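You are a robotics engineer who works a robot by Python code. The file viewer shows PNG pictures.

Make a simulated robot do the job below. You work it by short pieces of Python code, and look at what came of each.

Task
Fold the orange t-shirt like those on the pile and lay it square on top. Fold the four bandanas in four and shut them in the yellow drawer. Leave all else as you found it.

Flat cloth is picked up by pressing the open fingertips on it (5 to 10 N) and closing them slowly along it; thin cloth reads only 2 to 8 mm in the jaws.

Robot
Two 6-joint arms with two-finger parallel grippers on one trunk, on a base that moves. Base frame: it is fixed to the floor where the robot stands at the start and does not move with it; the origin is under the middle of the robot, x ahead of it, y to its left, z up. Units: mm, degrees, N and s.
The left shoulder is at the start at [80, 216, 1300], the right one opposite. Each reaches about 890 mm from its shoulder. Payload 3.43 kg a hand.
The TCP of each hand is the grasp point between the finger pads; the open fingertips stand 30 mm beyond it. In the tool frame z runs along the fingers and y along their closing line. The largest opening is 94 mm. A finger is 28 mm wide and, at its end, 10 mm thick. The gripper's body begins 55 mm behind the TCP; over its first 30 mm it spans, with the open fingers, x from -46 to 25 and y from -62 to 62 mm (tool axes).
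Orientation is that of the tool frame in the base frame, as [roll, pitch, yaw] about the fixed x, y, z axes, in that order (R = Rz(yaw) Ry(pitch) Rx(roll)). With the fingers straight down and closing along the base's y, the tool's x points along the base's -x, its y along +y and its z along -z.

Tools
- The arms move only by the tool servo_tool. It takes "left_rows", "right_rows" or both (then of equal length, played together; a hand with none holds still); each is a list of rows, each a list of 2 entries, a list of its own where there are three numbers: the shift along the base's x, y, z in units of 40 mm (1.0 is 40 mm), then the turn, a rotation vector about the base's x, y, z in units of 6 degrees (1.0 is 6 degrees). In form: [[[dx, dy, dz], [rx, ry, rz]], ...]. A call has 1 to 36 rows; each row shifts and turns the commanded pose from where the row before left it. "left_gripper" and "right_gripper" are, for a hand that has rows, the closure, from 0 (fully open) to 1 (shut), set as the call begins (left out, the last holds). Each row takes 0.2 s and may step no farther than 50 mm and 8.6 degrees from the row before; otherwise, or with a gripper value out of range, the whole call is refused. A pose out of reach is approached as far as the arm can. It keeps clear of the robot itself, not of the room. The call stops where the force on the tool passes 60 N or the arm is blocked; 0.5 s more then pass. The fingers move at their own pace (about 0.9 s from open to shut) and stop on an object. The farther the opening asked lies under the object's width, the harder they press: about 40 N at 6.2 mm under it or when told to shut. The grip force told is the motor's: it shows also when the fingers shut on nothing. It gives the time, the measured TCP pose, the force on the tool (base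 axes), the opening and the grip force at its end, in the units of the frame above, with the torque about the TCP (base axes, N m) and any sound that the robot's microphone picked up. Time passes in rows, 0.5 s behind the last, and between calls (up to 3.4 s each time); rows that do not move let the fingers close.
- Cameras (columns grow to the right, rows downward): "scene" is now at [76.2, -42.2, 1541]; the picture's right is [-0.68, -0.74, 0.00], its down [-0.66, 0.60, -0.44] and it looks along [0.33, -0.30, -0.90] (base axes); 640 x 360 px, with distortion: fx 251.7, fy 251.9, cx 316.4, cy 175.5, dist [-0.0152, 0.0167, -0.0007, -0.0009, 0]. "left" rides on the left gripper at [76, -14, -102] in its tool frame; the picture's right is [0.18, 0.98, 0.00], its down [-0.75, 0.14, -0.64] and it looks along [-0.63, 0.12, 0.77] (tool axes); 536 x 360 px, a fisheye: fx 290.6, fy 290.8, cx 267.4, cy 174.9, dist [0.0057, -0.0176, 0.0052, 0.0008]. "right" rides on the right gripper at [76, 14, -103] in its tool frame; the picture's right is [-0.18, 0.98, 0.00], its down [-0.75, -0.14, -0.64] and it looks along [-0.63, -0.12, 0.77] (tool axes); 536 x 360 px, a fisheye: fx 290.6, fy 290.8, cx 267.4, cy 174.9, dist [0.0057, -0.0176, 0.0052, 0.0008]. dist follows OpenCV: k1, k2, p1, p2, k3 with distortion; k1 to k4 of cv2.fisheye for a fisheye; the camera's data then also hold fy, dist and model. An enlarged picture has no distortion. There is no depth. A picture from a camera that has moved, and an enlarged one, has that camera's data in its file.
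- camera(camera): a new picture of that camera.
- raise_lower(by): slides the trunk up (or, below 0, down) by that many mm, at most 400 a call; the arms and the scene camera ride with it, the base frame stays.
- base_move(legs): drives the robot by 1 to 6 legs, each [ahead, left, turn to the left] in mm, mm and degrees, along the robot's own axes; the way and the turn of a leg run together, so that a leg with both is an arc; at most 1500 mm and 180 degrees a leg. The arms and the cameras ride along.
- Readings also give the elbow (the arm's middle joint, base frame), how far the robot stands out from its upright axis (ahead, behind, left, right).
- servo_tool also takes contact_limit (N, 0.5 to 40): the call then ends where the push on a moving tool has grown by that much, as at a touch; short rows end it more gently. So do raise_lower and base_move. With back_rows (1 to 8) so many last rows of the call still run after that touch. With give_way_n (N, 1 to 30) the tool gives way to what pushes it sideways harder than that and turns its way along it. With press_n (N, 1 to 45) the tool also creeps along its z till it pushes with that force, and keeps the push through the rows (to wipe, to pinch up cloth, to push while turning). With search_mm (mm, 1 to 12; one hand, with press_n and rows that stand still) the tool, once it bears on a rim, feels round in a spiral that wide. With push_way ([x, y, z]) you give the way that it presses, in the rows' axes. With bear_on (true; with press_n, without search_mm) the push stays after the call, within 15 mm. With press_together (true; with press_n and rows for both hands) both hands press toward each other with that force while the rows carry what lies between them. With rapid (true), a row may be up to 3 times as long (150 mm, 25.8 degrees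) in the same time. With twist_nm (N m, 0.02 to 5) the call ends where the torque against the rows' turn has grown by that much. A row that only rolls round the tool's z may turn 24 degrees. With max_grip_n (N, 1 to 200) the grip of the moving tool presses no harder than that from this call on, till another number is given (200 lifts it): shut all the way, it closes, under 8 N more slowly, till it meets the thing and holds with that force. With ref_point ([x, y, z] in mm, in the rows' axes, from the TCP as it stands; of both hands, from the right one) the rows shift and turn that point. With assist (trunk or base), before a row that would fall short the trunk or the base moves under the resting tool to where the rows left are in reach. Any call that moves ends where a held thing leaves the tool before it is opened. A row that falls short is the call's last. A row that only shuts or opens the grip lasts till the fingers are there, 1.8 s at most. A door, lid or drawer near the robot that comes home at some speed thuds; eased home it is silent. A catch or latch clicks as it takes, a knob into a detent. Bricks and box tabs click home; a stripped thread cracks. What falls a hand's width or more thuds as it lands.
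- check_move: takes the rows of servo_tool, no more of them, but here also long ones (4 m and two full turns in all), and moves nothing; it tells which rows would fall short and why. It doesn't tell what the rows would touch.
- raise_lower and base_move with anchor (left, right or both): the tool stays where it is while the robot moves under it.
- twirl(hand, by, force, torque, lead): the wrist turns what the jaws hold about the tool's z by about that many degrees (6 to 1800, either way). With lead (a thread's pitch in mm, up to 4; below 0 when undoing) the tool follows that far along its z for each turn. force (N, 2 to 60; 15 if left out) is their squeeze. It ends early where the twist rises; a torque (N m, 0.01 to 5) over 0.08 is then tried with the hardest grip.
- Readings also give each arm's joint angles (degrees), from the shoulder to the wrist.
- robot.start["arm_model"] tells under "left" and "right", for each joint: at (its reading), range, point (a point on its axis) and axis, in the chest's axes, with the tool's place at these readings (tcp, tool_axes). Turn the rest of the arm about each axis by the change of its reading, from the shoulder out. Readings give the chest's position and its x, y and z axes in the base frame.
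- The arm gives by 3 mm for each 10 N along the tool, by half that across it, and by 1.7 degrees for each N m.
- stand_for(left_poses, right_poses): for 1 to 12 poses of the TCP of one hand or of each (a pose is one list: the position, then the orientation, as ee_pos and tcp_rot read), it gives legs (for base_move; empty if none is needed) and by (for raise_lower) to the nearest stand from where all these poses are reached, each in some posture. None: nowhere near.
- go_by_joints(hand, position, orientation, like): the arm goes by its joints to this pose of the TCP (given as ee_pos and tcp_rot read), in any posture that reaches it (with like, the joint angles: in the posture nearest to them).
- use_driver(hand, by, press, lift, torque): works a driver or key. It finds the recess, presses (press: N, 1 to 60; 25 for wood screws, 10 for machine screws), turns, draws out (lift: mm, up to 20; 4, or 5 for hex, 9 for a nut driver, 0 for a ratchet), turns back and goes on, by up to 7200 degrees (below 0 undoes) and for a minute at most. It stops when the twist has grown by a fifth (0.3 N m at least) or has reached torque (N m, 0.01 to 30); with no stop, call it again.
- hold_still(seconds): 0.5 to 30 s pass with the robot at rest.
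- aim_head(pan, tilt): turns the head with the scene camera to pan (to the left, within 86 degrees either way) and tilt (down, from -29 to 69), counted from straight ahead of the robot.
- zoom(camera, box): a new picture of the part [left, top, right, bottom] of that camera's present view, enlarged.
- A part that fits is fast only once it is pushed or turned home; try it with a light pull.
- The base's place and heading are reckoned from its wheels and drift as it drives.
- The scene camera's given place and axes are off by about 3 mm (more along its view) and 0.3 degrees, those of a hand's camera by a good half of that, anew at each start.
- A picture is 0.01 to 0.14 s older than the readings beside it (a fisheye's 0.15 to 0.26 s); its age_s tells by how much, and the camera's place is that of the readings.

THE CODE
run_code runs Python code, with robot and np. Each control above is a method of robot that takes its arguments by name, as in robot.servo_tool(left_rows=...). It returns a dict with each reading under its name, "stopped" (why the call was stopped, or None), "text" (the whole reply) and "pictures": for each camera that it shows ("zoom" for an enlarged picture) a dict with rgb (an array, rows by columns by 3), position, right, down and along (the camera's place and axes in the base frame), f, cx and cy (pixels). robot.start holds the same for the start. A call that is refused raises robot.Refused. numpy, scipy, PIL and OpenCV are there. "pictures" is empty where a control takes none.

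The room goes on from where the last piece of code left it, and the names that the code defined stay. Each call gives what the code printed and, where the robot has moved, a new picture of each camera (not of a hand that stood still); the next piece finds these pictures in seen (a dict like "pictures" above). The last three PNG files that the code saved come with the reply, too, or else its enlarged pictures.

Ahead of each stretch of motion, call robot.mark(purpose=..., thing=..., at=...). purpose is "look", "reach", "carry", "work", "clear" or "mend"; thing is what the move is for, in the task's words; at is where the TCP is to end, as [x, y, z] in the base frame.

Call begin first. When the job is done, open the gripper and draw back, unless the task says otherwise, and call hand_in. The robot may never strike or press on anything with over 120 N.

Request:
begin()

```text
The code runs in /workdir/runs/start0.
time_s: 0.0
left_ee_pos: [388.6, -32.0, 834.8]
left_tcp_rot: [180.0, -0.1, -179.9]
left_wrist_force: [0.0, 0.0, 0.0]
left_torque: [0.0, 0.0, 0.0]
left_width: 94.1
left_grasp_force: 0.0
left_joint angles: [-38.8, 8.5, 0.0, 105.2, 0.0, -113.7, 38.8]
left_elbow: [150.0, 159.0, 947.0]
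right_ee_pos: [440.2, -479.9, 856.2]
right_tcp_rot: [-180.0, 0.0, -180.0]
right_wrist_force: [0.0, 0.0, 0.0]
right_torque: [0.0, 0.0, 0.0]
right_width: 94.1
right_grasp_force: 0.1
right_joint angles: [36.3, 17.1, 0.0, 97.3, 0.0, -114.4, -36.3]
right_elbow: [195.0, -300.0, 964.0]
trunk travel left (down, up): [-631.0, 209.0]
robot x, y, heading: [-1.9, -3.6, -0.2]
stands out: [490.0, 330.0, 310.0, 540.0]
chest position: [0.2, -0.1, 1299.5]
chest axes: [[1.0, 0.0, -0.0002], [0.0, 1.0, 0.0001], [0.0002, -0.0001, 1.0]]
head pan, tilt: [-42.5, 63.7]
at 0 s; pictures: scene, right, left
```

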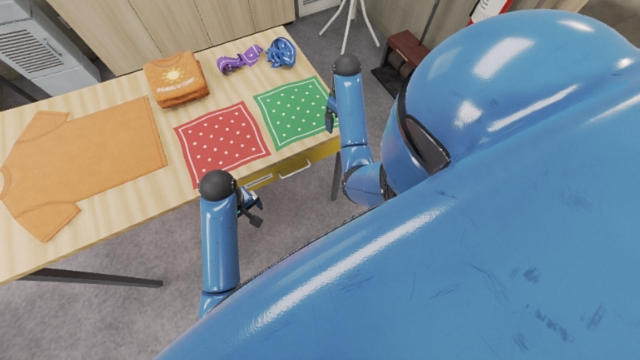

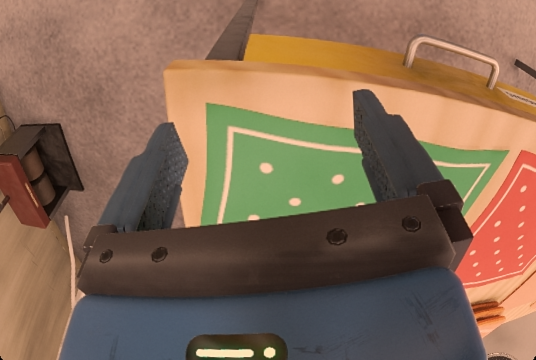

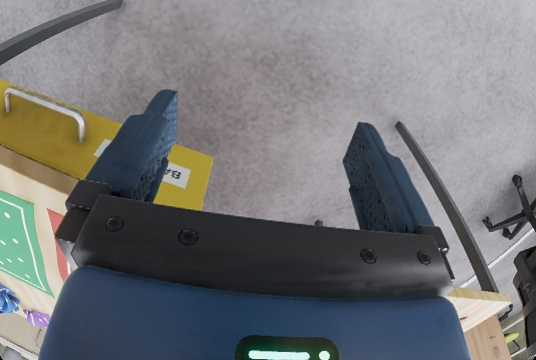

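```python
import json
print({k:(v if k not in('pictures','arm_model','text') else '') for k,v in robot.start.items()})
print(robot.start['arm_model'])
p=robot.start['pictures']['scene']
print({k:v for k,v in p.items() if k!='rgb'})
from PIL import Image
def save(p,name,s=1):
    im=Image.fromarray(p['rgb'] if isinstance(p,dict) else p)
    if s!=1: im=im.resize((int(im.width*s),int(im.height*s)),Image.LANCZOS)
    im.save(name)
save(p,'s0.png',2)
z=robot.zoom(camera='scene',box=[120,20,240,130]); save(z['pictures']['zoom'],'z1.png')
z=robot.zoom(camera='scene',box=[160,20,360,200]); save(z['pictures']['zoom'],'z2.png')
print({k:v for k,v in z['pictures']['zoom'].items() if k!='rgb'}, z['pictures']['zoom']['rgb'].shape)
```

```text
{'stopped': None, 'text': '', 'time_s': 0.0, 'left_ee_pos': [388.6, -32.0, 834.8], 'left_tcp_rot': [180.0, -0.1, -179.9], 'left_wrist_force': [0.0, 0.0, 0.0], 'left_torque': [0.0, 0.0, 0.0], 'left_width': 94.1, 'left_grasp_force': 0.0, 'left_joint angles': [-38.8, 8.5, 0.0, 105.2, 0.0, -113.7, 38.8], 'left_elbow': [150.0, 159.0, 947.0], 'right_ee_pos': [440.2, -479.9, 856.2], 'right_tcp_rot': [-180.0, 0.0, -180.0], 'right_wrist_force': [0.0, 0.0, 0.0], 'right_torque': [0.0, 0.0, 0.0], 'right_width': 94.1, 'right_grasp_force': 0.1, 'right_joint angles': [36.3, 17.1, 0.0, 97.3, 0.0, -114.4, -36.3], 'right_elbow': [195.0, -300.0, 964.0], 'trunk travel left (down, up)': [-631.0, 209.0], 'robot x, y, heading': [-1.9, -3.6, -0.2], 'stands out': [490.0, 330.0, 310.0, 540.0], 'chest position': [0.2, -0.1, 1299.5], 'chest axes': [[1.0, 0.0, -0.0002], [0.0, 1.0, 0.0001], [0.0002, -0.0001, 1.0]], 'head pan, tilt': [-42.5, 63.7], 'pictures': '', 'arm_model': ''}
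{'left': {'at': [-38.75, 8.47, 0.0, 105.17, 0.0, -113.7, 38.81], 'range': [[-107.0, 107.0], [-66.0, 124.0], [0.0, 0.0], [2.0, 147.0], [-164.0, 164.0], [-115.0, 115.0], [-172.0, 172.0]], 'point': [[79.7, 215.8, 102.1], [79.8, 215.8, 0.2], [92.3, 205.7, -107.3], [150.0, 159.4, -352.8], [234.1, 91.9, -346.0], [388.4, -32.0, -259.3], [388.4, -31.9, -329.3]], 'axis': [[-0.0002, 0.0001, 1.0], [-0.626, -0.7799, 0.0], [0.0, 0.0, 0.0], [-0.626, -0.7799, 0.0], [-0.7143, 0.5734, -0.4012], [-0.6259, -0.7799, -0.0001], [0.0006, -0.0005, 1.0]], 'slides': [False, False, False, False, False, False, False], 'tcp': [388.3, -31.8, -464.3], 'tool_axes': [[-1.0, -0.0011, 0.0006], [-0.0011, 1.0, 0.0005], [-0.0006, 0.0005, -1.0]]}, 'right': {'at': [36.27, 17.12, 0.0, 97.26, 0.0, -114.39, -36.29], 'range': [[-107.0, 107.0], [-66.0, 124.0], [0.0, 0.0], [2.0, 147.0], [-164.0, 164.0], [-115.0, 115.0], [-172.0, 172.0]], 'point': [[79.7, -215.5, 102.1], [79.8, -215.5, 0.2], [105.6, -234.4, -103.7], [194.3, -299.6, -335.2], [281.3, -363.4, -327.0], [439.8, -479.7, -237.8], [439.8, -479.7, -307.8]], 'axis': [[0.0002, -0.0001, -1.0], [-0.5916, -0.8062, 0.0], [0.0, 0.0, 0.0], [-0.5916, -0.8062, 0.0], [0.7343, -0.5388, 0.4129], [-0.5916, -0.8062, 0.0], [0.0, -0.0001, -1.0]], 'slides': [False, False, False, False, False, False, False], 'tcp': [439.9, -479.7, -442.8], 'tool_axes': [[-1.0, -0.0004, 0.0], [-0.0004, 1.0, -0.0001], [0.0, -0.0001, -1.0]]}}
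{'position': array([  76.2,  -42.2, 1541. ]), 'right': array([-0.675 , -0.7378,  0.    ]), 'down': array([-0.6614,  0.605 , -0.4432]), 'along': array([ 0.327 , -0.2992, -0.8964]), 'f': 251.7, 'cx': 316.4, 'cy': 175.5, 'fy': 251.9, 'dist': array([-0.0152,  0.0167, -0.0007, -0.0009,  0.    ]), 'model': 'radial', 'age_s': 0.044}
{'position': array([  76.2,  -42.2, 1541. ]), 'right': array([-0.675 , -0.7378,  0.    ]), 'down': array([-0.6614,  0.605 , -0.4432]), 'along': array([ 0.327 , -0.2992, -0.8964]), 'f': 500.2, 'cx': 432.0, 'cy': 309.4, 'age_s': 0.044} (358, 640, 3)
at 0 s; pictures: s0.png, z1.png, z2.png
```

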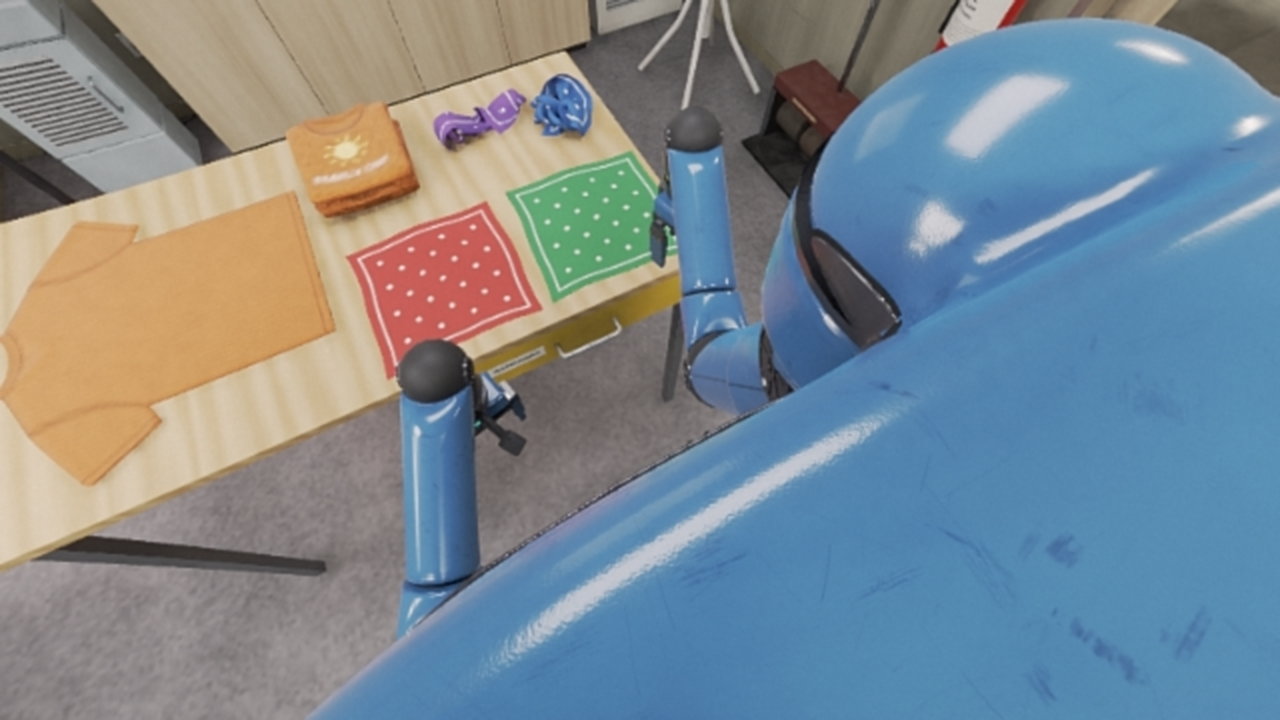

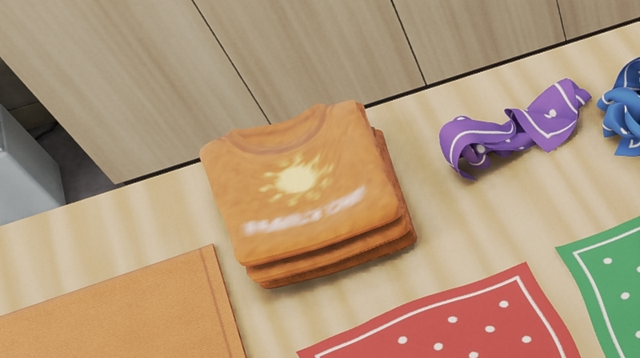

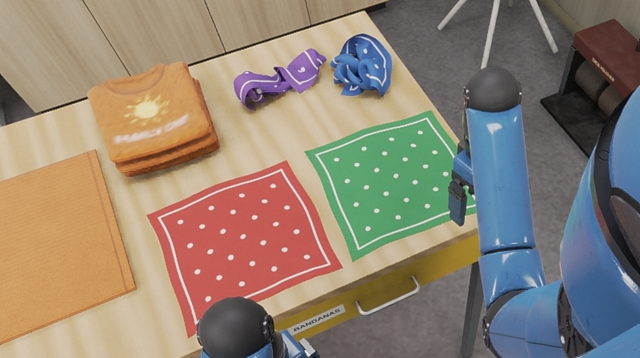

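```python
import cv2
from scipy.spatial.transform import Rotation as Rot
np.set_printoptions(suppress=True,precision=1,linewidth=160)
def Kd(p):
    K=np.array([[p['f'],0,p['cx']],[0,p.get('fy',p['f']),p['cy']],[0,0,1.]])
    return K,p.get('dist',None),p.get('model',None)
def Rc(p): return np.array([p['right'],p['down'],p['along']]).T
def ray(p,uv):
    K,d,m=Kd(p); uv=np.array(uv,float).reshape(-1,1,2)
    if d is None: n=cv2.undistortPoints(uv,K,None)
    elif m=='radial': n=cv2.undistortPoints(uv,K,np.array(d,float))
    else:
        # own fisheye inverse, also past 90 deg
        x=(uv[:,0,0]-K[0,2])/K[0,0]; y=(uv[:,0,1]-K[1,2])/K[1,1]; td=np.hypot(x,y); t=td.copy()
        for i in range(10):
            f=t*(1+d[0]*t**2+d[1]*t**4+d[2]*t**6+d[3]*t**8)-td
            t-=f/(1+3*d[0]*t**2+5*d[1]*t**4+7*d[2]*t**6+9*d[3]*t**8)
        s=np.sin(t)/np.maximum(td,1e-9)
        return np.stack([x*s,y*s,np.cos(t)],1)@Rc(p).T
    n=n.reshape(-1,2); r=np.c_[n,np.ones(len(n))]@Rc(p).T
    return r/np.linalg.norm(r,axis=1,keepdims=True)
def onz(p,uv,z):
    r=ray(p,uv); o=np.array(p['position'],float)
    P=o+r*((z-o[2])/r[:,2:3])
    return P[0] if len(P)==1 else P
def proj(p,P):
    K,d,m=Kd(p); P=np.array(P,float).reshape(-1,3); c=(P-p['position'])@Rc(p)
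    if d is not None and m!='radial':
        rr=np.hypot(c[:,0],c[:,1]); t=np.arctan2(rr,c[:,2]); td=t*(1+d[0]*t**2+d[1]*t**4+d[2]*t**6+d[3]*t**8)
        x=c[:,0]/np.maximum(rr,1e-9)*td; y=c[:,1]/np.maximum(rr,1e-9)*td
        bad=t>1.45
    else:
        x=c[:,0]/c[:,2]; y=c[:,1]/c[:,2]; bad=c[:,2]<1
        if d is not None:
            r2=x*x+y*y; k=1+d[0]*r2+d[1]*r2*r2+d[4]*r2**3
            x,y=x*k+2*d[2]*x*y+d[3]*(r2+2*x*x), y*k+d[2]*(r2+2*y*y)+2*d[3]*x*y
    uv=np.stack([K[0,0]*x+K[0,2],K[1,1]*y+K[1,2]],1); uv[bad]=-1000
    return uv
def tri(obs):
    A=np.zeros((3,3));b=np.zeros(3)
    for p,uv in obs:
        r=ray(p,uv)[0]; M=np.eye(3)-np.outer(r,r); A+=M; b+=M@p['position']
    X=np.linalg.solve(A,b)
    return X,[float(np.round(np.linalg.norm(np.cross(ray(p,uv)[0],X-p['position'])),1)) for p,uv in obs]
def ortho(p,z,xr,yr,s=1.0,grid=50,name=None,pts=None):
    # picture up = +x, picture right = -y
    W=int((yr[1]-yr[0])*s);H=int((xr[1]-xr[0])*s)
    jj,ii=np.meshgrid(np.arange(W),np.arange(H))
    P=np.stack([xr[1]-ii/s,yr[1]-jj/s,np.full(ii.shape,z,float)],-1).reshape(-1,3)
    ps=p if isinstance(p,list) else [p]
    im=np.zeros((H,W,3),np.uint8)
    for q in ps:
        uv=proj(q,P).reshape(H,W,2).astype(np.float32)
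        h,w=q['rgb'].shape[:2]
        ok=(uv[...,0]>=0)&(uv[...,0]<=w-1)&(uv[...,1]>=0)&(uv[...,1]<=h-1)
        t=cv2.remap(q['rgb'],uv[...,0],uv[...,1],cv2.INTER_CUBIC); im[ok]=t[ok]
    raw=im.copy()
    if grid:
        ov=im.copy()
        for x in range(int(np.ceil(xr[0]/grid))*grid,int(xr[1])+1,grid):
            i=int(round((xr[1]-x)*s)); cv2.line(ov,(0,i),(W,i),(0,0,0),1)
        for y in range(int(np.ceil(yr[0]/grid))*grid,int(yr[1])+1,grid):
            j=int(round((yr[1]-y)*s)); cv2.line(ov,(j,0),(j,H),(0,0,0),1)
        im=cv2.addWeighted(im,.72,ov,.28,0)
        for x in range(int(np.ceil(xr[0]/grid))*grid,int(xr[1])+1,grid):
            i=int(round((xr[1]-x)*s)); cv2.putText(im,str(x),(2,i-2),0,.4,(0,0,255),1,cv2.LINE_AA)
        for y in range(int(np.ceil(yr[0]/grid))*grid,int(yr[1])+1,grid):
            j=int(round((yr[1]-y)*s)); cv2.putText(im,str(y),(j+2,12),0,.4,(0,0,255),1,cv2.LINE_AA)
    if pts is not None:
        for q in pts: cv2.circle(im,(int(round((yr[1]-q[1])*s)),int(round((xr[1]-q[0])*s))),3,(255,0,255),-1)
    if name: Image.fromarray(im).save(name)
    return raw
S=robot.start['pictures']
print(S['right']['model'])
print(tri([(S['scene'],(276.5,149.5)),(S['right'],(508,150))]))
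print(tri([(S['scene'],(270.5,154.5)),(S['right'],(522,150))]))
save(S['right'],'r0.png',2); save(S['left'],'l0.png',2)
z=robot.zoom(camera='scene',box=[230,120,350,200]); zd=z['pictures']['zoom']; save(zd,'z2.png',2)
```

```text
fisheye
(array([ 523. , -260.2,  782.1]), [1.1, 1.1])
(array([ 526.1, -233.5,  778.4]), [1.4, 1.4])
at 0 s; pictures: r0.png, l0.png, z2.png
```

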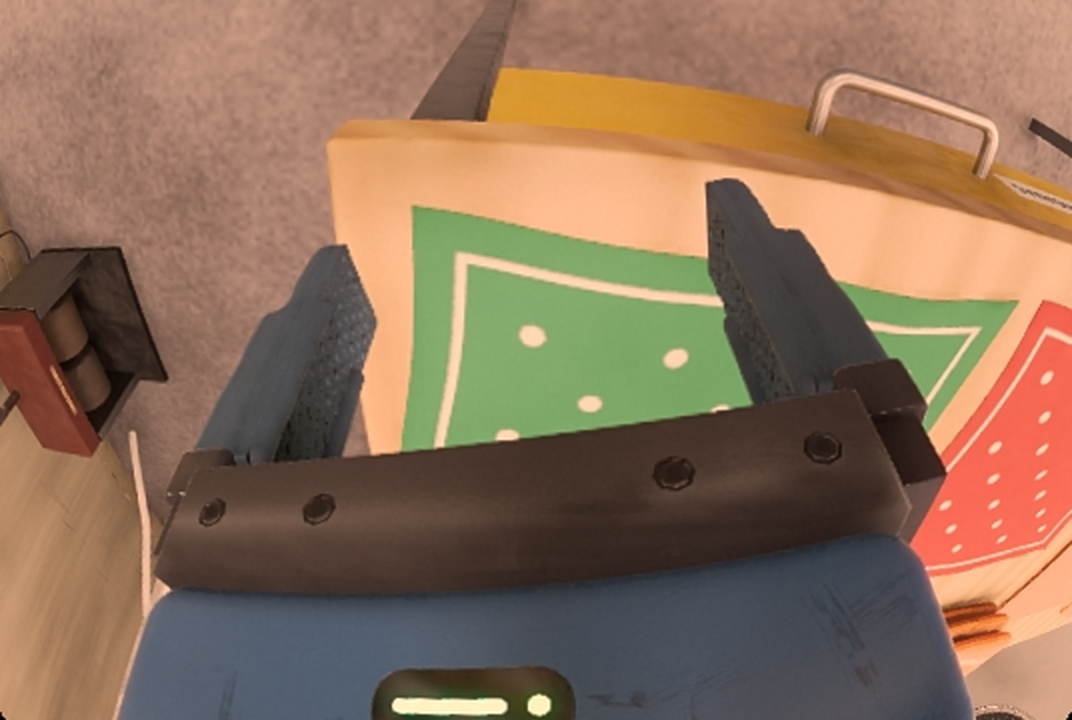

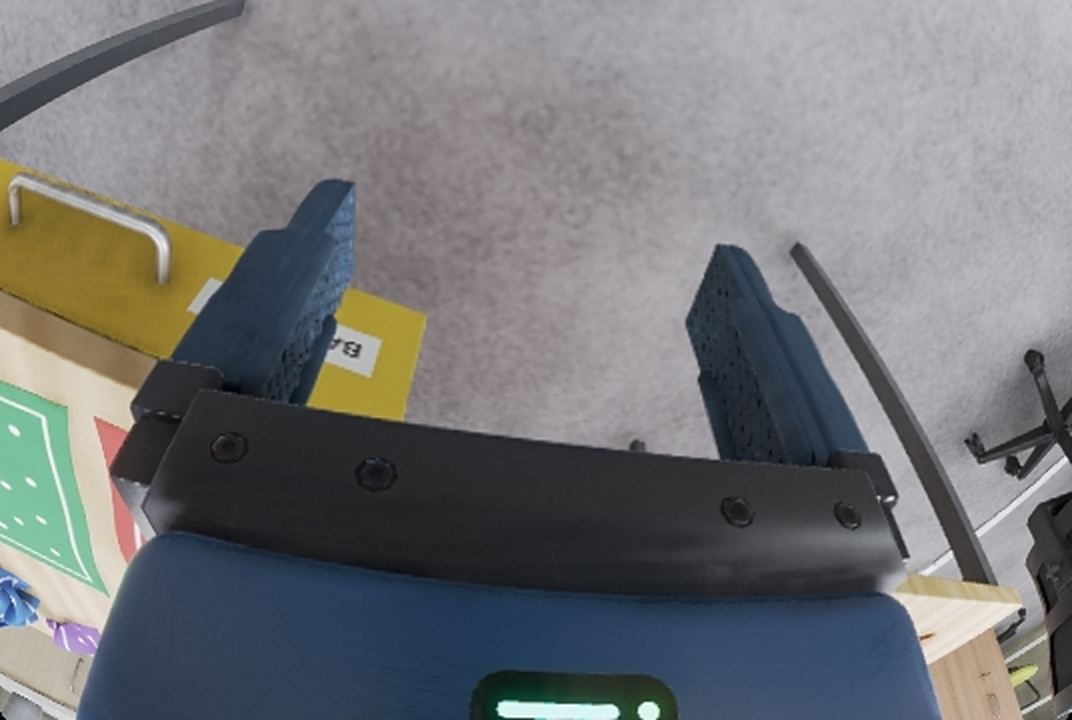

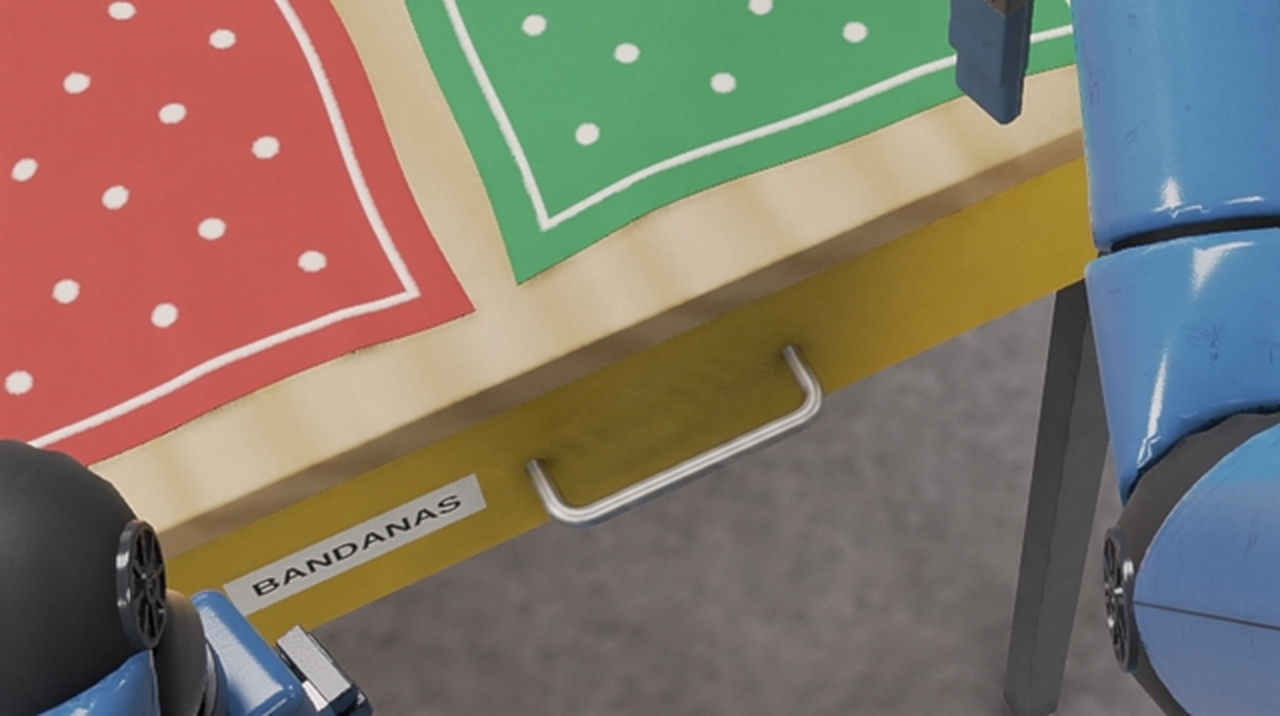

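```python
def h(u,v): return (u/2-.25,v/2-.25)
R0,L0=S['right'],S['left']
print('green c',tri([(zd,h(519,285)),(R0,h(1018,301))]))
print('red c',tri([(zd,h(475,311)),(R0,h(1044,301))]))
print('green in',tri([(zd,h(545,227)),(R0,h(979,329))]))
print('handle root L',tri([(zd,h(533,463)),(R0,h(982,175)),(L0,h(163,281))]))
print('handle root R',tri([(zd,h(789,349)),(R0,h(816,132)),(L0,h(15,222))]))
print('handle cor L',tri([(zd,h(570,516)),(R0,h(990,125)),(L0,h(159,232))]))
print('handle cor R',tri([(zd,h(813,405)),(R0,h(832,79)),(L0,h(19,181))]))
def zooms(cam,boxes):
    return [robot.zoom(camera=cam,box=b)['pictures']['zoom'] for b in boxes]
zs=zooms('scene',[[0,90,180,260],[130,20,340,138],[160,90,350,197]])
ortho([S['scene']]+zs,780,(400,1200),(-650,950),s=0.8,name='o1.png')
```

```text
green c (array([ 521.9, -256.4,  778.6]), [2.5, 2.5])
red c (array([ 523.8, -235.9,  779.5]), [2.6, 2.6])
green in (array([ 534.8, -280.5,  780.3]), [2.1, 2.1])
handle root L (array([ 496.5, -226.8,  696.1]), [2.8, 0.7, 2.2])
handle root R (array([ 466.3, -343.9,  695.2]), [3.0, 1.1, 2.0])
handle cor L (array([ 466.3, -223.9,  693.7]), [1.2, 0.2, 1.2])
handle cor R (array([ 439.6, -334. ,  691.9]), [2.8, 1.1, 1.8])
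at 0 s; pictures: o1.png
```

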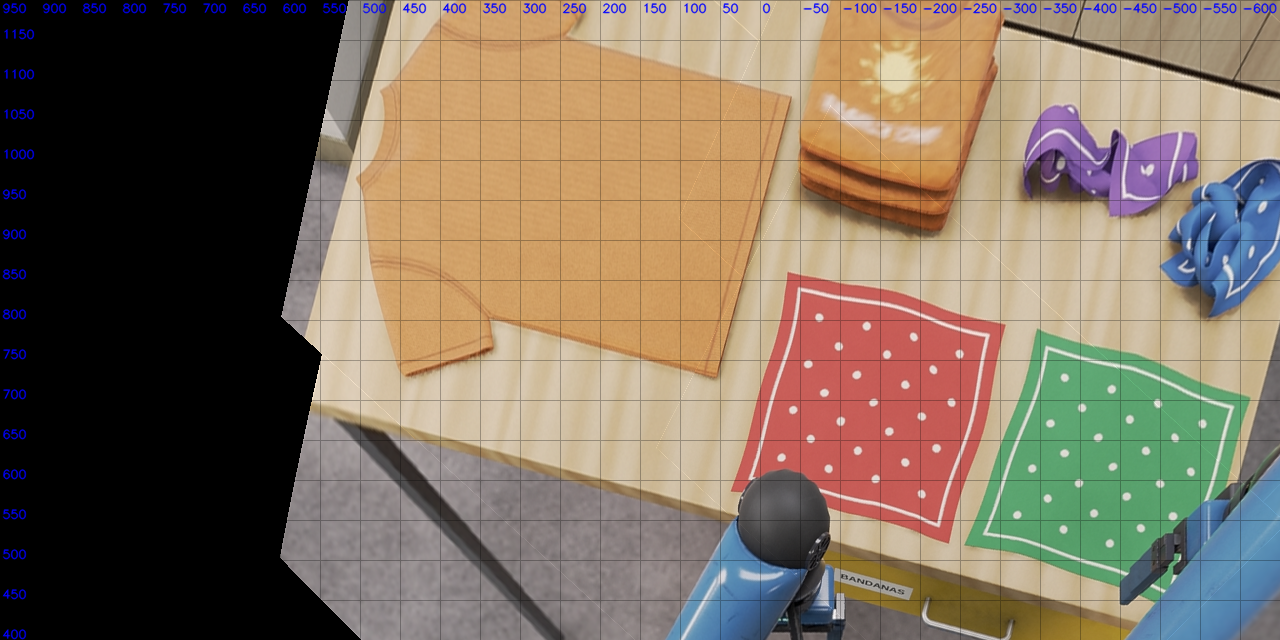

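```python
robot.mark(purpose='look',thing='orange t-shirt, pile and bandanas on the table',at=[388.6,-32,834.8])
r=robot.aim_head(pan=0,tilt=45)
print(r['text'])
sc=robot.camera(camera='scene')['pictures']['scene']; save(sc,'s1.png',2)
```

```text
time_s: 1.5
left_ee_pos: [388.6, -32.0, 834.8]
left_tcp_rot: [180.0, -0.1, -179.9]
left_wrist_force: [0.0, 0.0, 0.0]
left_torque: [0.0, 0.0, 0.0]
left_width: 94.1
left_grasp_force: 0.1
left_joint angles: [-38.8, 8.5, 0.0, 105.2, 0.0, -113.7, 38.8]
left_elbow: [150.0, 159.0, 947.0]
right_ee_pos: [440.2, -479.9, 856.3]
right_tcp_rot: [-180.0, 0.0, -180.0]
right_wrist_force: [0.0, -0.1, 0.0]
right_torque: [0.02, 0.03, 0.0]
right_width: 94.1
right_grasp_force: 0.0
right_joint angles: [36.3, 17.1, 0.0, 97.3, 0.0, -114.4, -36.3]
right_elbow: [195.0, -300.0, 964.0]
trunk travel left (down, up): [-631.0, 209.0]
robot x, y, heading: [-1.9, -3.6, -0.2]
stands out: [490.0, 330.0, 310.0, 540.0]
chest position: [0.2, -0.1, 1299.5]
chest axes: [[1.0, 0.0, -0.0002], [0.0, 1.0, 0.0001], [0.0002, -0.0001, 1.0]]
head pan, tilt: [0.0, 45.1]
at 1 s; pictures: scene, s1.png
```

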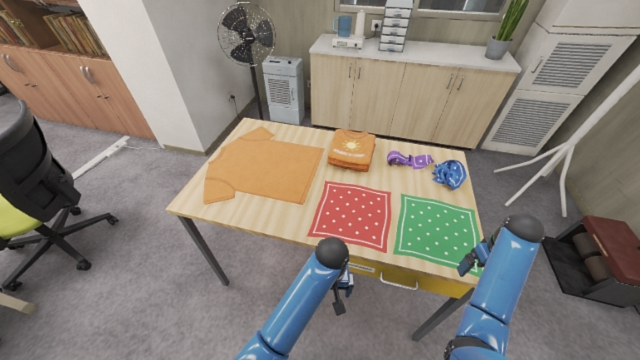

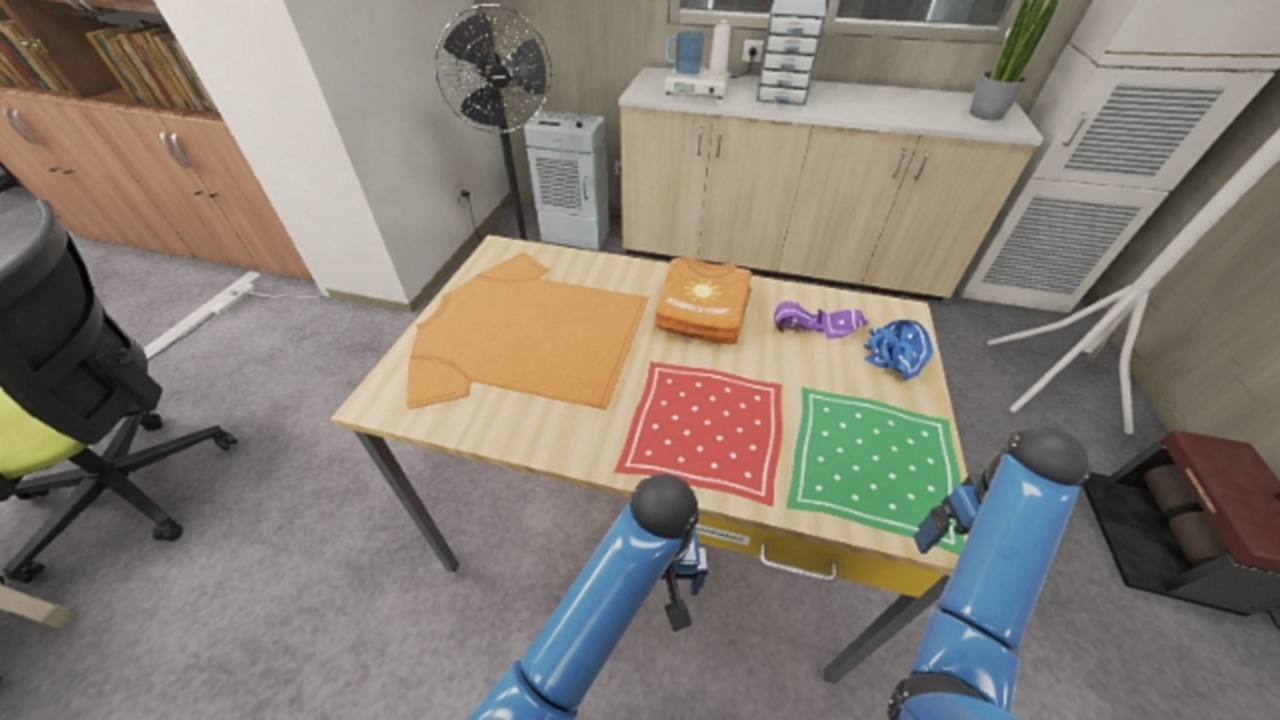

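```python
ZT=780.
cs=onz(sc,[h(335,417),h(489,236),h(927,303)],ZT); print(cs)
print(onz(R0,h(329,141),ZT))
zs=zooms('scene',[[160,110,340,225],[300,115,490,222],[300,170,490,285]])
zp=robot.zoom(camera='scene',box=[300,120,407,180])['pictures']['zoom']; save(zp,'z1.png',2)
zb=robot.zoom(camera='scene',box=[375,140,482,200])['pictures']['zoom']; save(zb,'z2.png',2)
ortho([sc]+zs,780,(380,1440),(-760,680),s=0.9,name='o1.png')
```

```text
[[ 713.2  582.1  780. ]
 [1359.5  412.1  780. ]
 [1061.  -718.6  780. ]]
[ 410.3 -544.6  780. ]
at 1 s; pictures: z1.png, z2.png, o1.png
```

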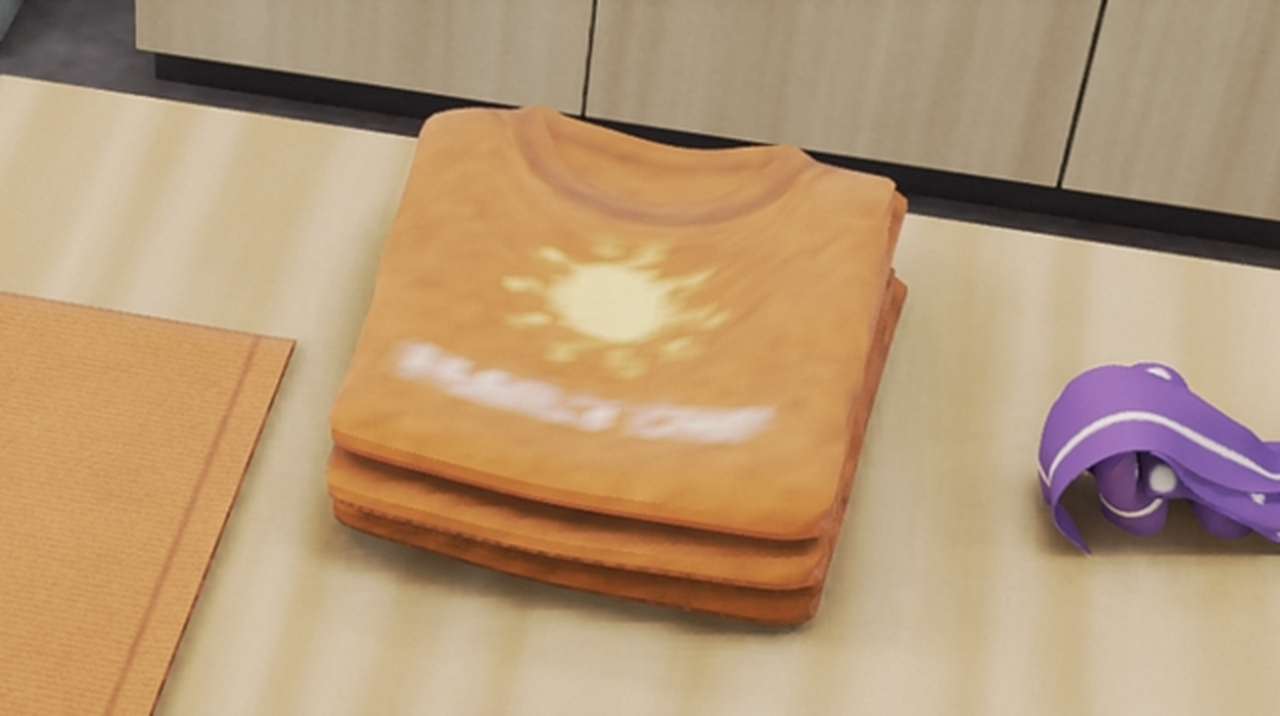

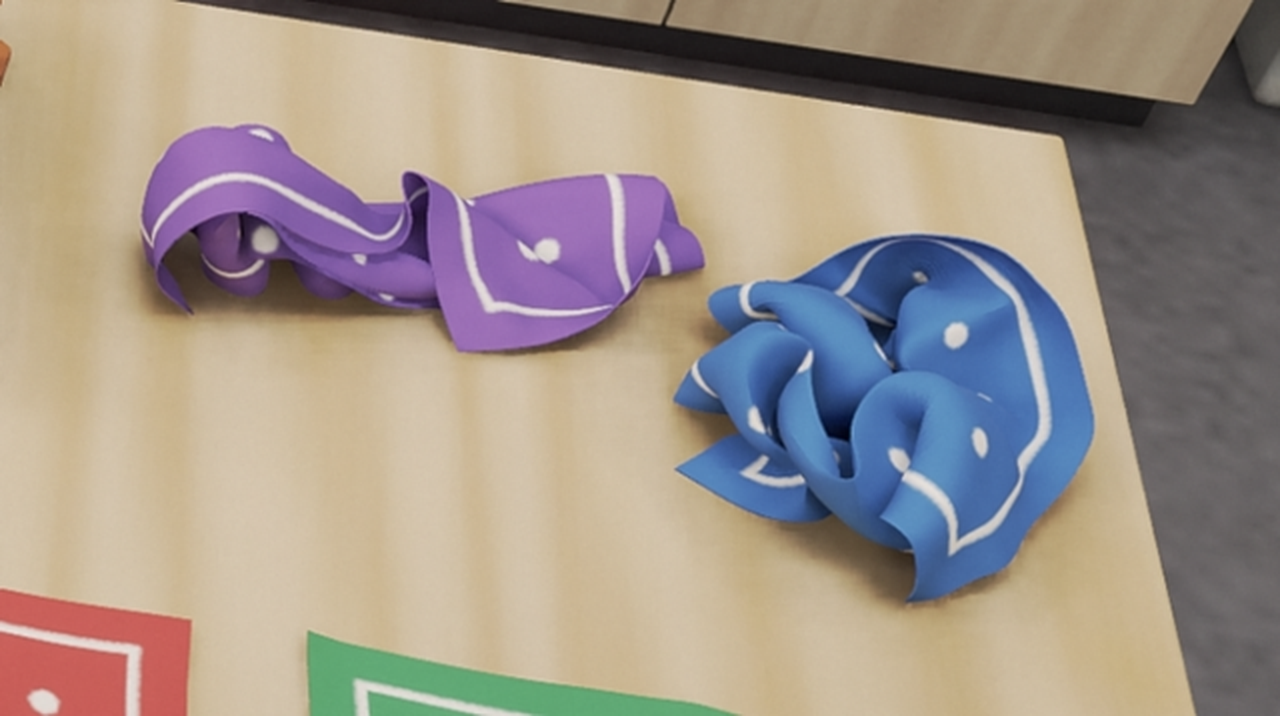

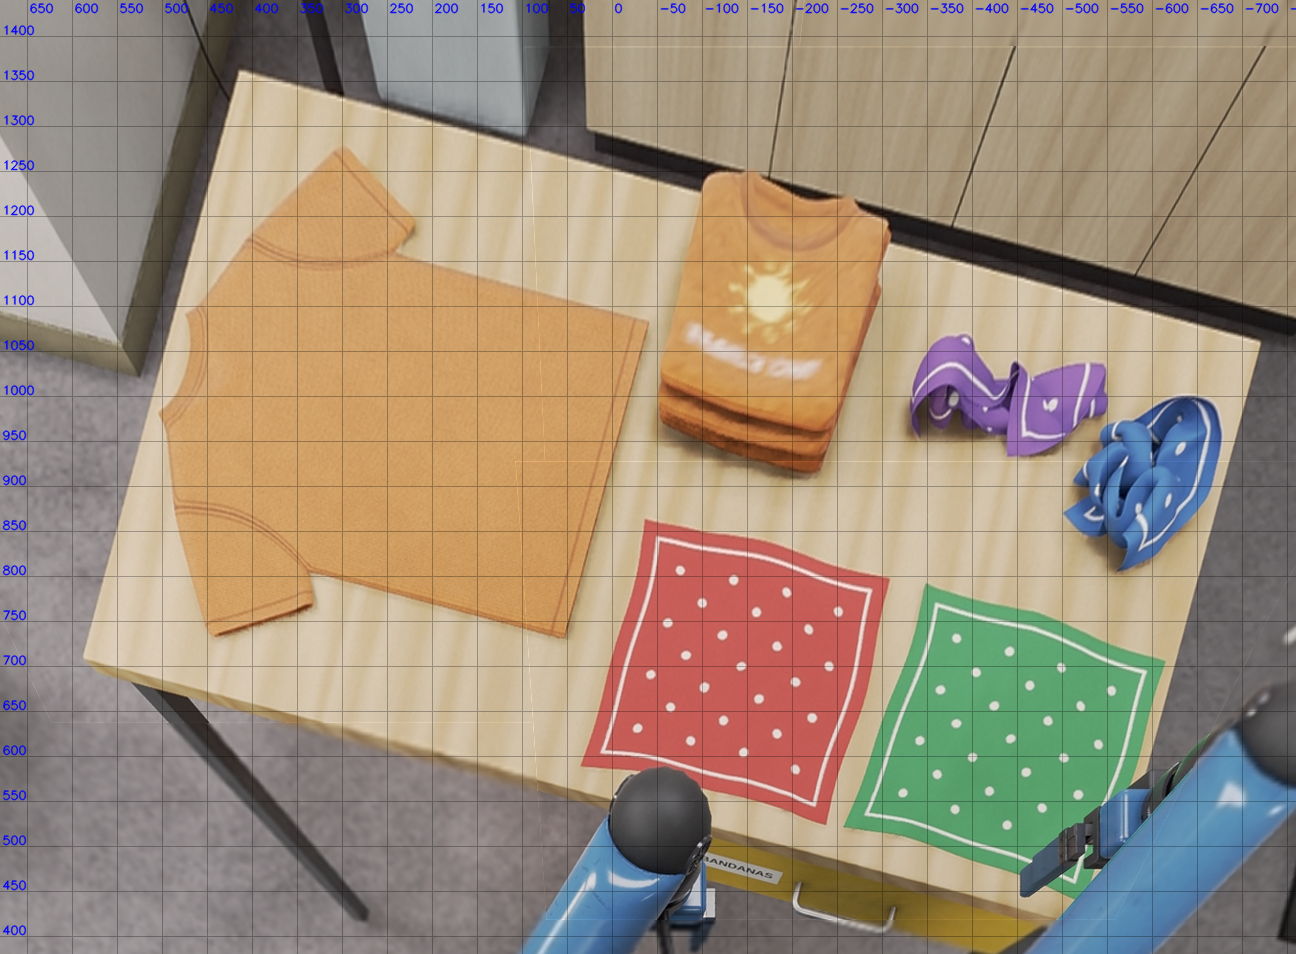

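```python
TH=-14.9; TO=np.array([410.3,-544.6,0.])
def RT(): return Rot.from_euler('z',TH,degrees=True).as_matrix()
def t2b(p): return np.array(p,float)@RT().T+TO
def b2t(p): return (np.array(p,float)-TO)@RT()
def camT(p):
    q=dict(p); q['position']=b2t(p['position'])
    for k in('right','down','along'): q[k]=np.array(p[k])@RT()
    return q
def orthoT(ps,z,ur,vr,**k):
    ps=ps if isinstance(ps,list) else [ps]
    return ortho([camT(p) for p in ps],z,ur,vr,**k)
zs2=zooms('scene',[[195,120,330,215]])
orthoT([sc]+zs+zs2,782,(-20,700),(560,1200),s=1.4,name='o1.png')
orthoT([sc]+zs,781,(-60,700),(-20,700),s=1.4,name='o2.png')
# pile top corners: two scene views
z0=None
print(b2t(onz(zp,[h(335,515),h(815,622)],780)))
for z in (820,830,840,850):
    print(z,b2t(onz(zp,[h(331,425),h(825,535),h(895,182),h(425,115)],z)).tolist())
print(b2t([-1.9,-3.6,0]), b2t([466.3,-223.9,693.7]), b2t([439.6,-334,692]), b2t([496.5,-226.8,696]),b2t([466.3,-343.9,695]))
```

```text
[[419.7 619.5 780. ]
 [407.9 432.6 780. ]]
820 [[425.59778680485505, 623.8024383666648, 820.0], [411.9220561429931, 435.21950809516284, 820.0], [637.4075654596949, 431.83701501591196, 820.0000000000001], [634.3117365021335, 631.0342557327087, 820.0]]
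830 [[414.12216873663743, 621.4593632589304, 830.0000000000001], [400.6301282112678, 435.40944749745535, 830.0000000000001], [623.086953722507, 432.07238750187474, 830.0], [620.0327074238786, 628.5940440586071, 830.0]]
840 [[402.64655066841976, 619.1162881511959, 840.0], [389.3382002795428, 435.59938689974786, 840.0], [608.7663419853192, 432.3077599878375, 840.0], [605.7536783456236, 626.1538323845053, 839.9999999999999]]
850 [[391.1709326002021, 616.7732130434616, 850.0], [378.04627234781765, 435.78932630204037, 849.9999999999999], [594.4457302481313, 432.54313247380037, 850.0000000000001], [591.4746492673686, 623.7136207104037, 850.0]]
[-537.4  416.8    0. ] [-28.3 324.3 693.7] [-25.8 211.1 692. ] [  1.6 329.3 696. ] [  2.5 208.4 695. ]
at 1 s; pictures: o1.png, o2.png
```

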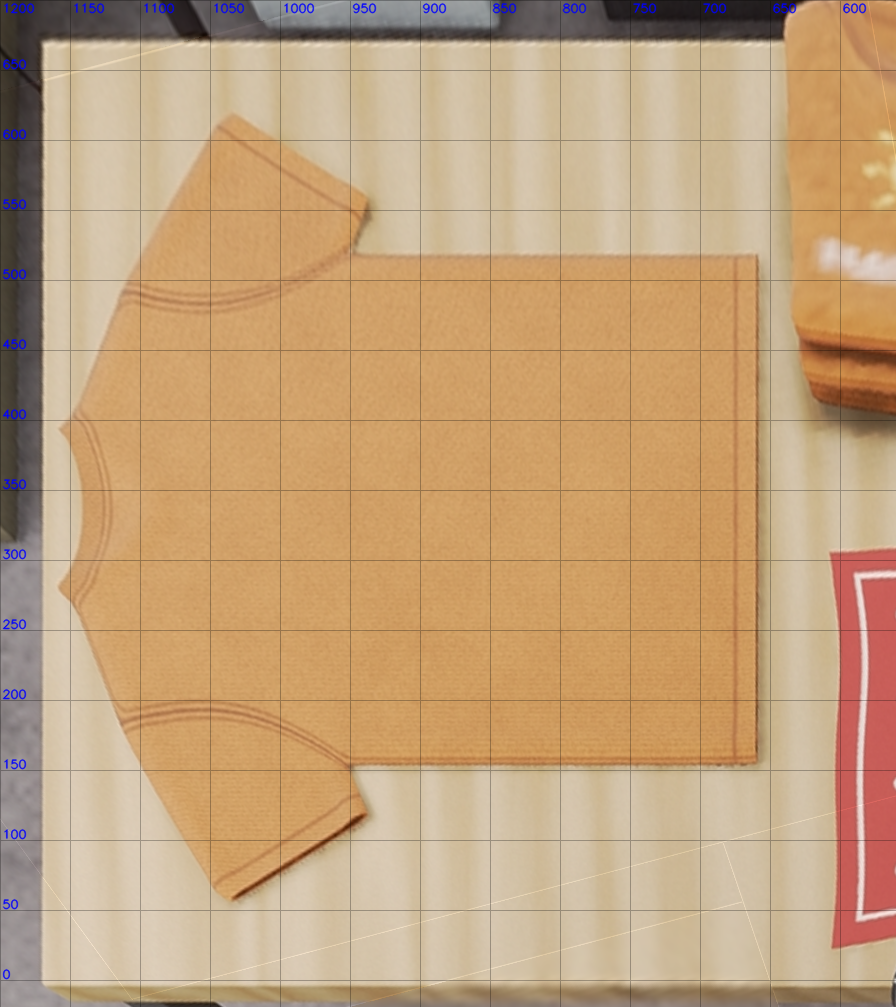

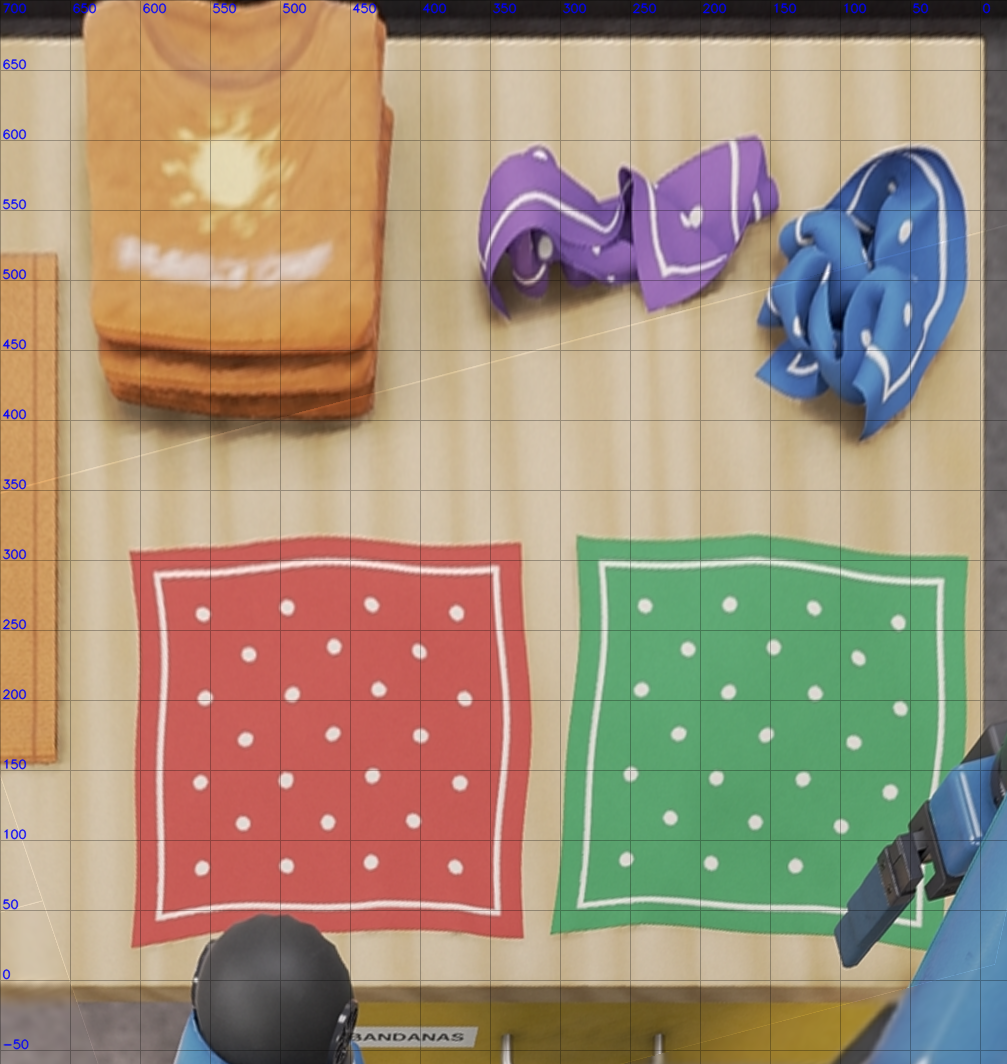

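```python
orthoT([sc],0,(-900,1900),(-1000,2600),s=0.35,grid=200,name='o1.png')
def poseT(u,v,z,yaw=0,tilt=0):
    # tool down, yaw about table z; tilt>0 fingers point toward the tool's -x (ahead)
    R=Rot.from_euler('z',TH+yaw,degrees=True)*Rot.from_euler('y',-tilt,degrees=True)*Rot.from_euler('xyz',[180,0,180],degrees=True)
    return list(t2b([u,v,z]))+list(R.as_euler('xyz',degrees=True))
for u in (350,450,500,550,600,650):
    r=robot.stand_for(left_poses=[poseT(u,1050,810)],right_poses=[poseT(u,680,810)])
    print(u,r['text'])
```

```text
350 legs: [[450.0, 150.0, 0.0]]
by: 0.0
450 legs: [[450.0, 225.0, 0.0], [0.0, 0.0, -15.0]]
by: -100.0
500 legs: [[450.0, 225.0, 0.0], [0.0, 0.0, -15.0]]
by: -100.0
550 legs: None
by: None
600 legs: [[1050.0, 750.0, 0.0], [0.0, 0.0, -30.0]]
by: -100.0
650 legs: [[1050.0, 750.0, 0.0], [0.0, 0.0, -30.0]]
by: -100.0
at 1 s; pictures: scene, o1.png
```

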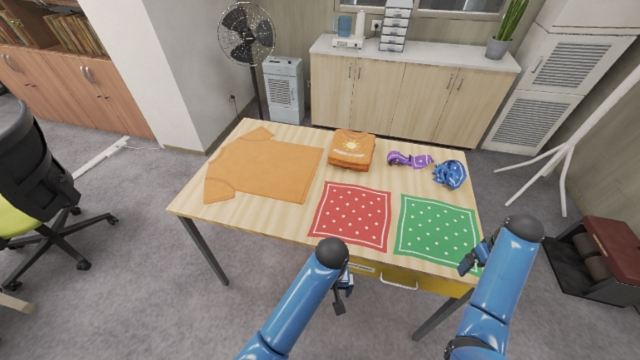

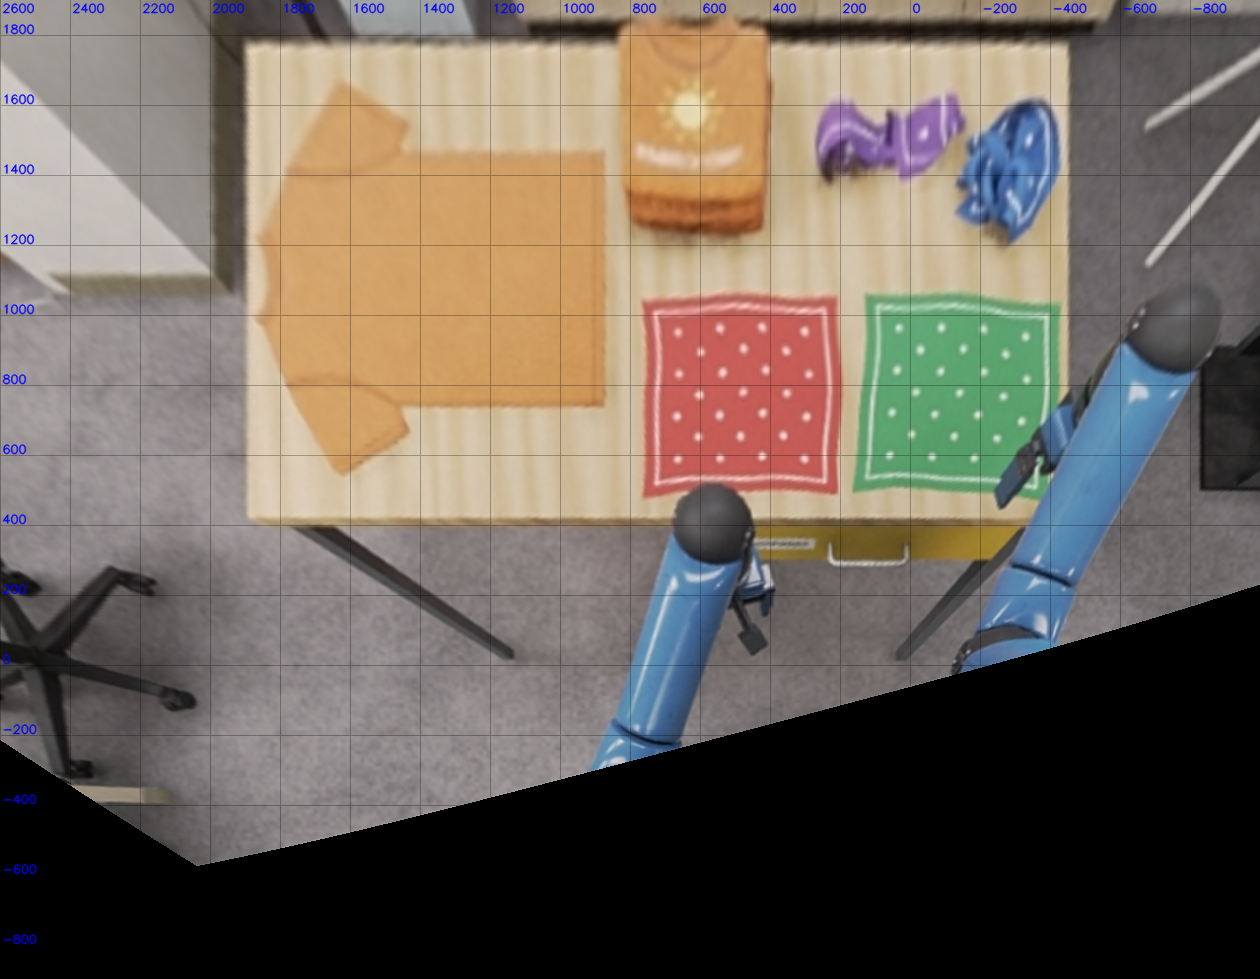

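```python
from scipy.optimize import least_squares
AM=robot.start['arm_model']
def fk(side,q,full=False):
    m=AM[side]; R=np.eye(3); t=np.zeros(3); pts=[]
    for i in range(7):
        p=np.array(m['point'][i]); pts.append(R@p+t)
        a=np.array(m['axis'][i])
        if np.linalg.norm(a)<.5: continue
        Ri=Rot.from_rotvec(a/np.linalg.norm(a)*np.radians(q[i]-m['at'][i])).as_matrix()
        t=t+R@(p-Ri@p); R=R@Ri
    P=R@np.array(m['tcp'])+t; Rt=R@np.array(m['tool_axes']).T
    return (P,Rt,pts) if full else (P,Rt)
IDX=[0,1,3,4,5,6]
def ik(side,P,R,q0=None):
    m=AM[side]; q0=np.array(m['at'] if q0 is None else q0,float); rg=np.array(m['range'])[IDX]
    def f(x):
        q=np.zeros(7); q[IDX]=x; p,r=fk(side,q)
        return np.r_[p-P,Rot.from_matrix(r@R.T).as_rotvec()*300]
    s=least_squares(f,np.clip(q0[IDX],rg[:,0]+.1,rg[:,1]-.1),bounds=(rg[:,0],rg[:,1]),max_nfev=60)
    q=np.zeros(7); q[IDX]=s.x
    return q,np.linalg.norm(s.fun)
R00=Rot.from_euler('xyz',[180,0,180],degrees=True)
def ori(yaw=0,ty=0,tx=0):
    # table frame. yaw about z first; then ty>0: fingers point toward +u; tx>0: fingers point toward +v
    return Rot.from_euler('x',tx,degrees=True)*Rot.from_euler('y',-ty,degrees=True)*Rot.from_euler('z',yaw,degrees=True)*R00
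def ikT(side,P,R,stand,q0=None):
    u,v,hd,zc=stand; Rz=Rot.from_euler('z',hd,degrees=True)
    return ik(side,Rz.inv().apply(np.array(P,float)-[u,v,zc]),(Rz.inv()*R).as_matrix(),q0)
print(ikT('left',[600,1035,812],ori(90),(-160,800,-13,1200)))
def legs2T(legs):
    x,y,hd=-1.9,-3.6,-0.2
    for a,l,t in legs:
        c,s=np.cos(np.radians(hd)),np.sin(np.radians(hd)); x+=a*c-l*s; y+=a*s+l*c; hd+=t
    return np.r_[b2t([x,y,0])[:2],hd-TH]
for v in (1050,900,700,500):
  for u in (520,540,560,580,600,620):
    r=robot.stand_for(left_poses=[poseT(u,v,810)],right_poses=[poseT(u-60,v-370,810)])
    print(v,u,None if r['legs'] is None else (legs2T(r['legs']),r['by']))
```

```text
(array([ 16.9,  54.2,   0. ,  42.3,  -0. , -96.5,  86.1]), np.float64(1.354923376839002e-13))
1050 520 (array([-159.3,  748.6,   -0.3]), -100.0)
1050 540 None
1050 560 None
1050 580 None
1050 600 (array([ 287.9, 1408.7,  -15.3]), -100.0)
1050 620 (array([ 287.9, 1408.7,  -15.3]), -100.0)
900 520 (array([-159.3,  748.6,   -0.3]), -100.0)
900 540 (array([-121.2,  603.6,   -0.3]), -100.0)
900 560 (array([-121.2,  603.6,   -0.3]), -100.0)
900 580 None
900 600 None
900 620 None
700 520 (array([-155.7,  439.4,   -0.3]), -100.0)
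700 540 (array([-155.7,  439.4,   -0.3]), -100.0)
700 560 (array([-121.2,  603.6,   -0.3]), -100.0)
700 580 None
700 600 None
700 620 None
500 520 (array([-155.7,  439.4,   -0.3]), -100.0)
500 540 None
500 560 None
500 580 None
500 600 None
500 620 None
at 1 s; pictures: scene
```

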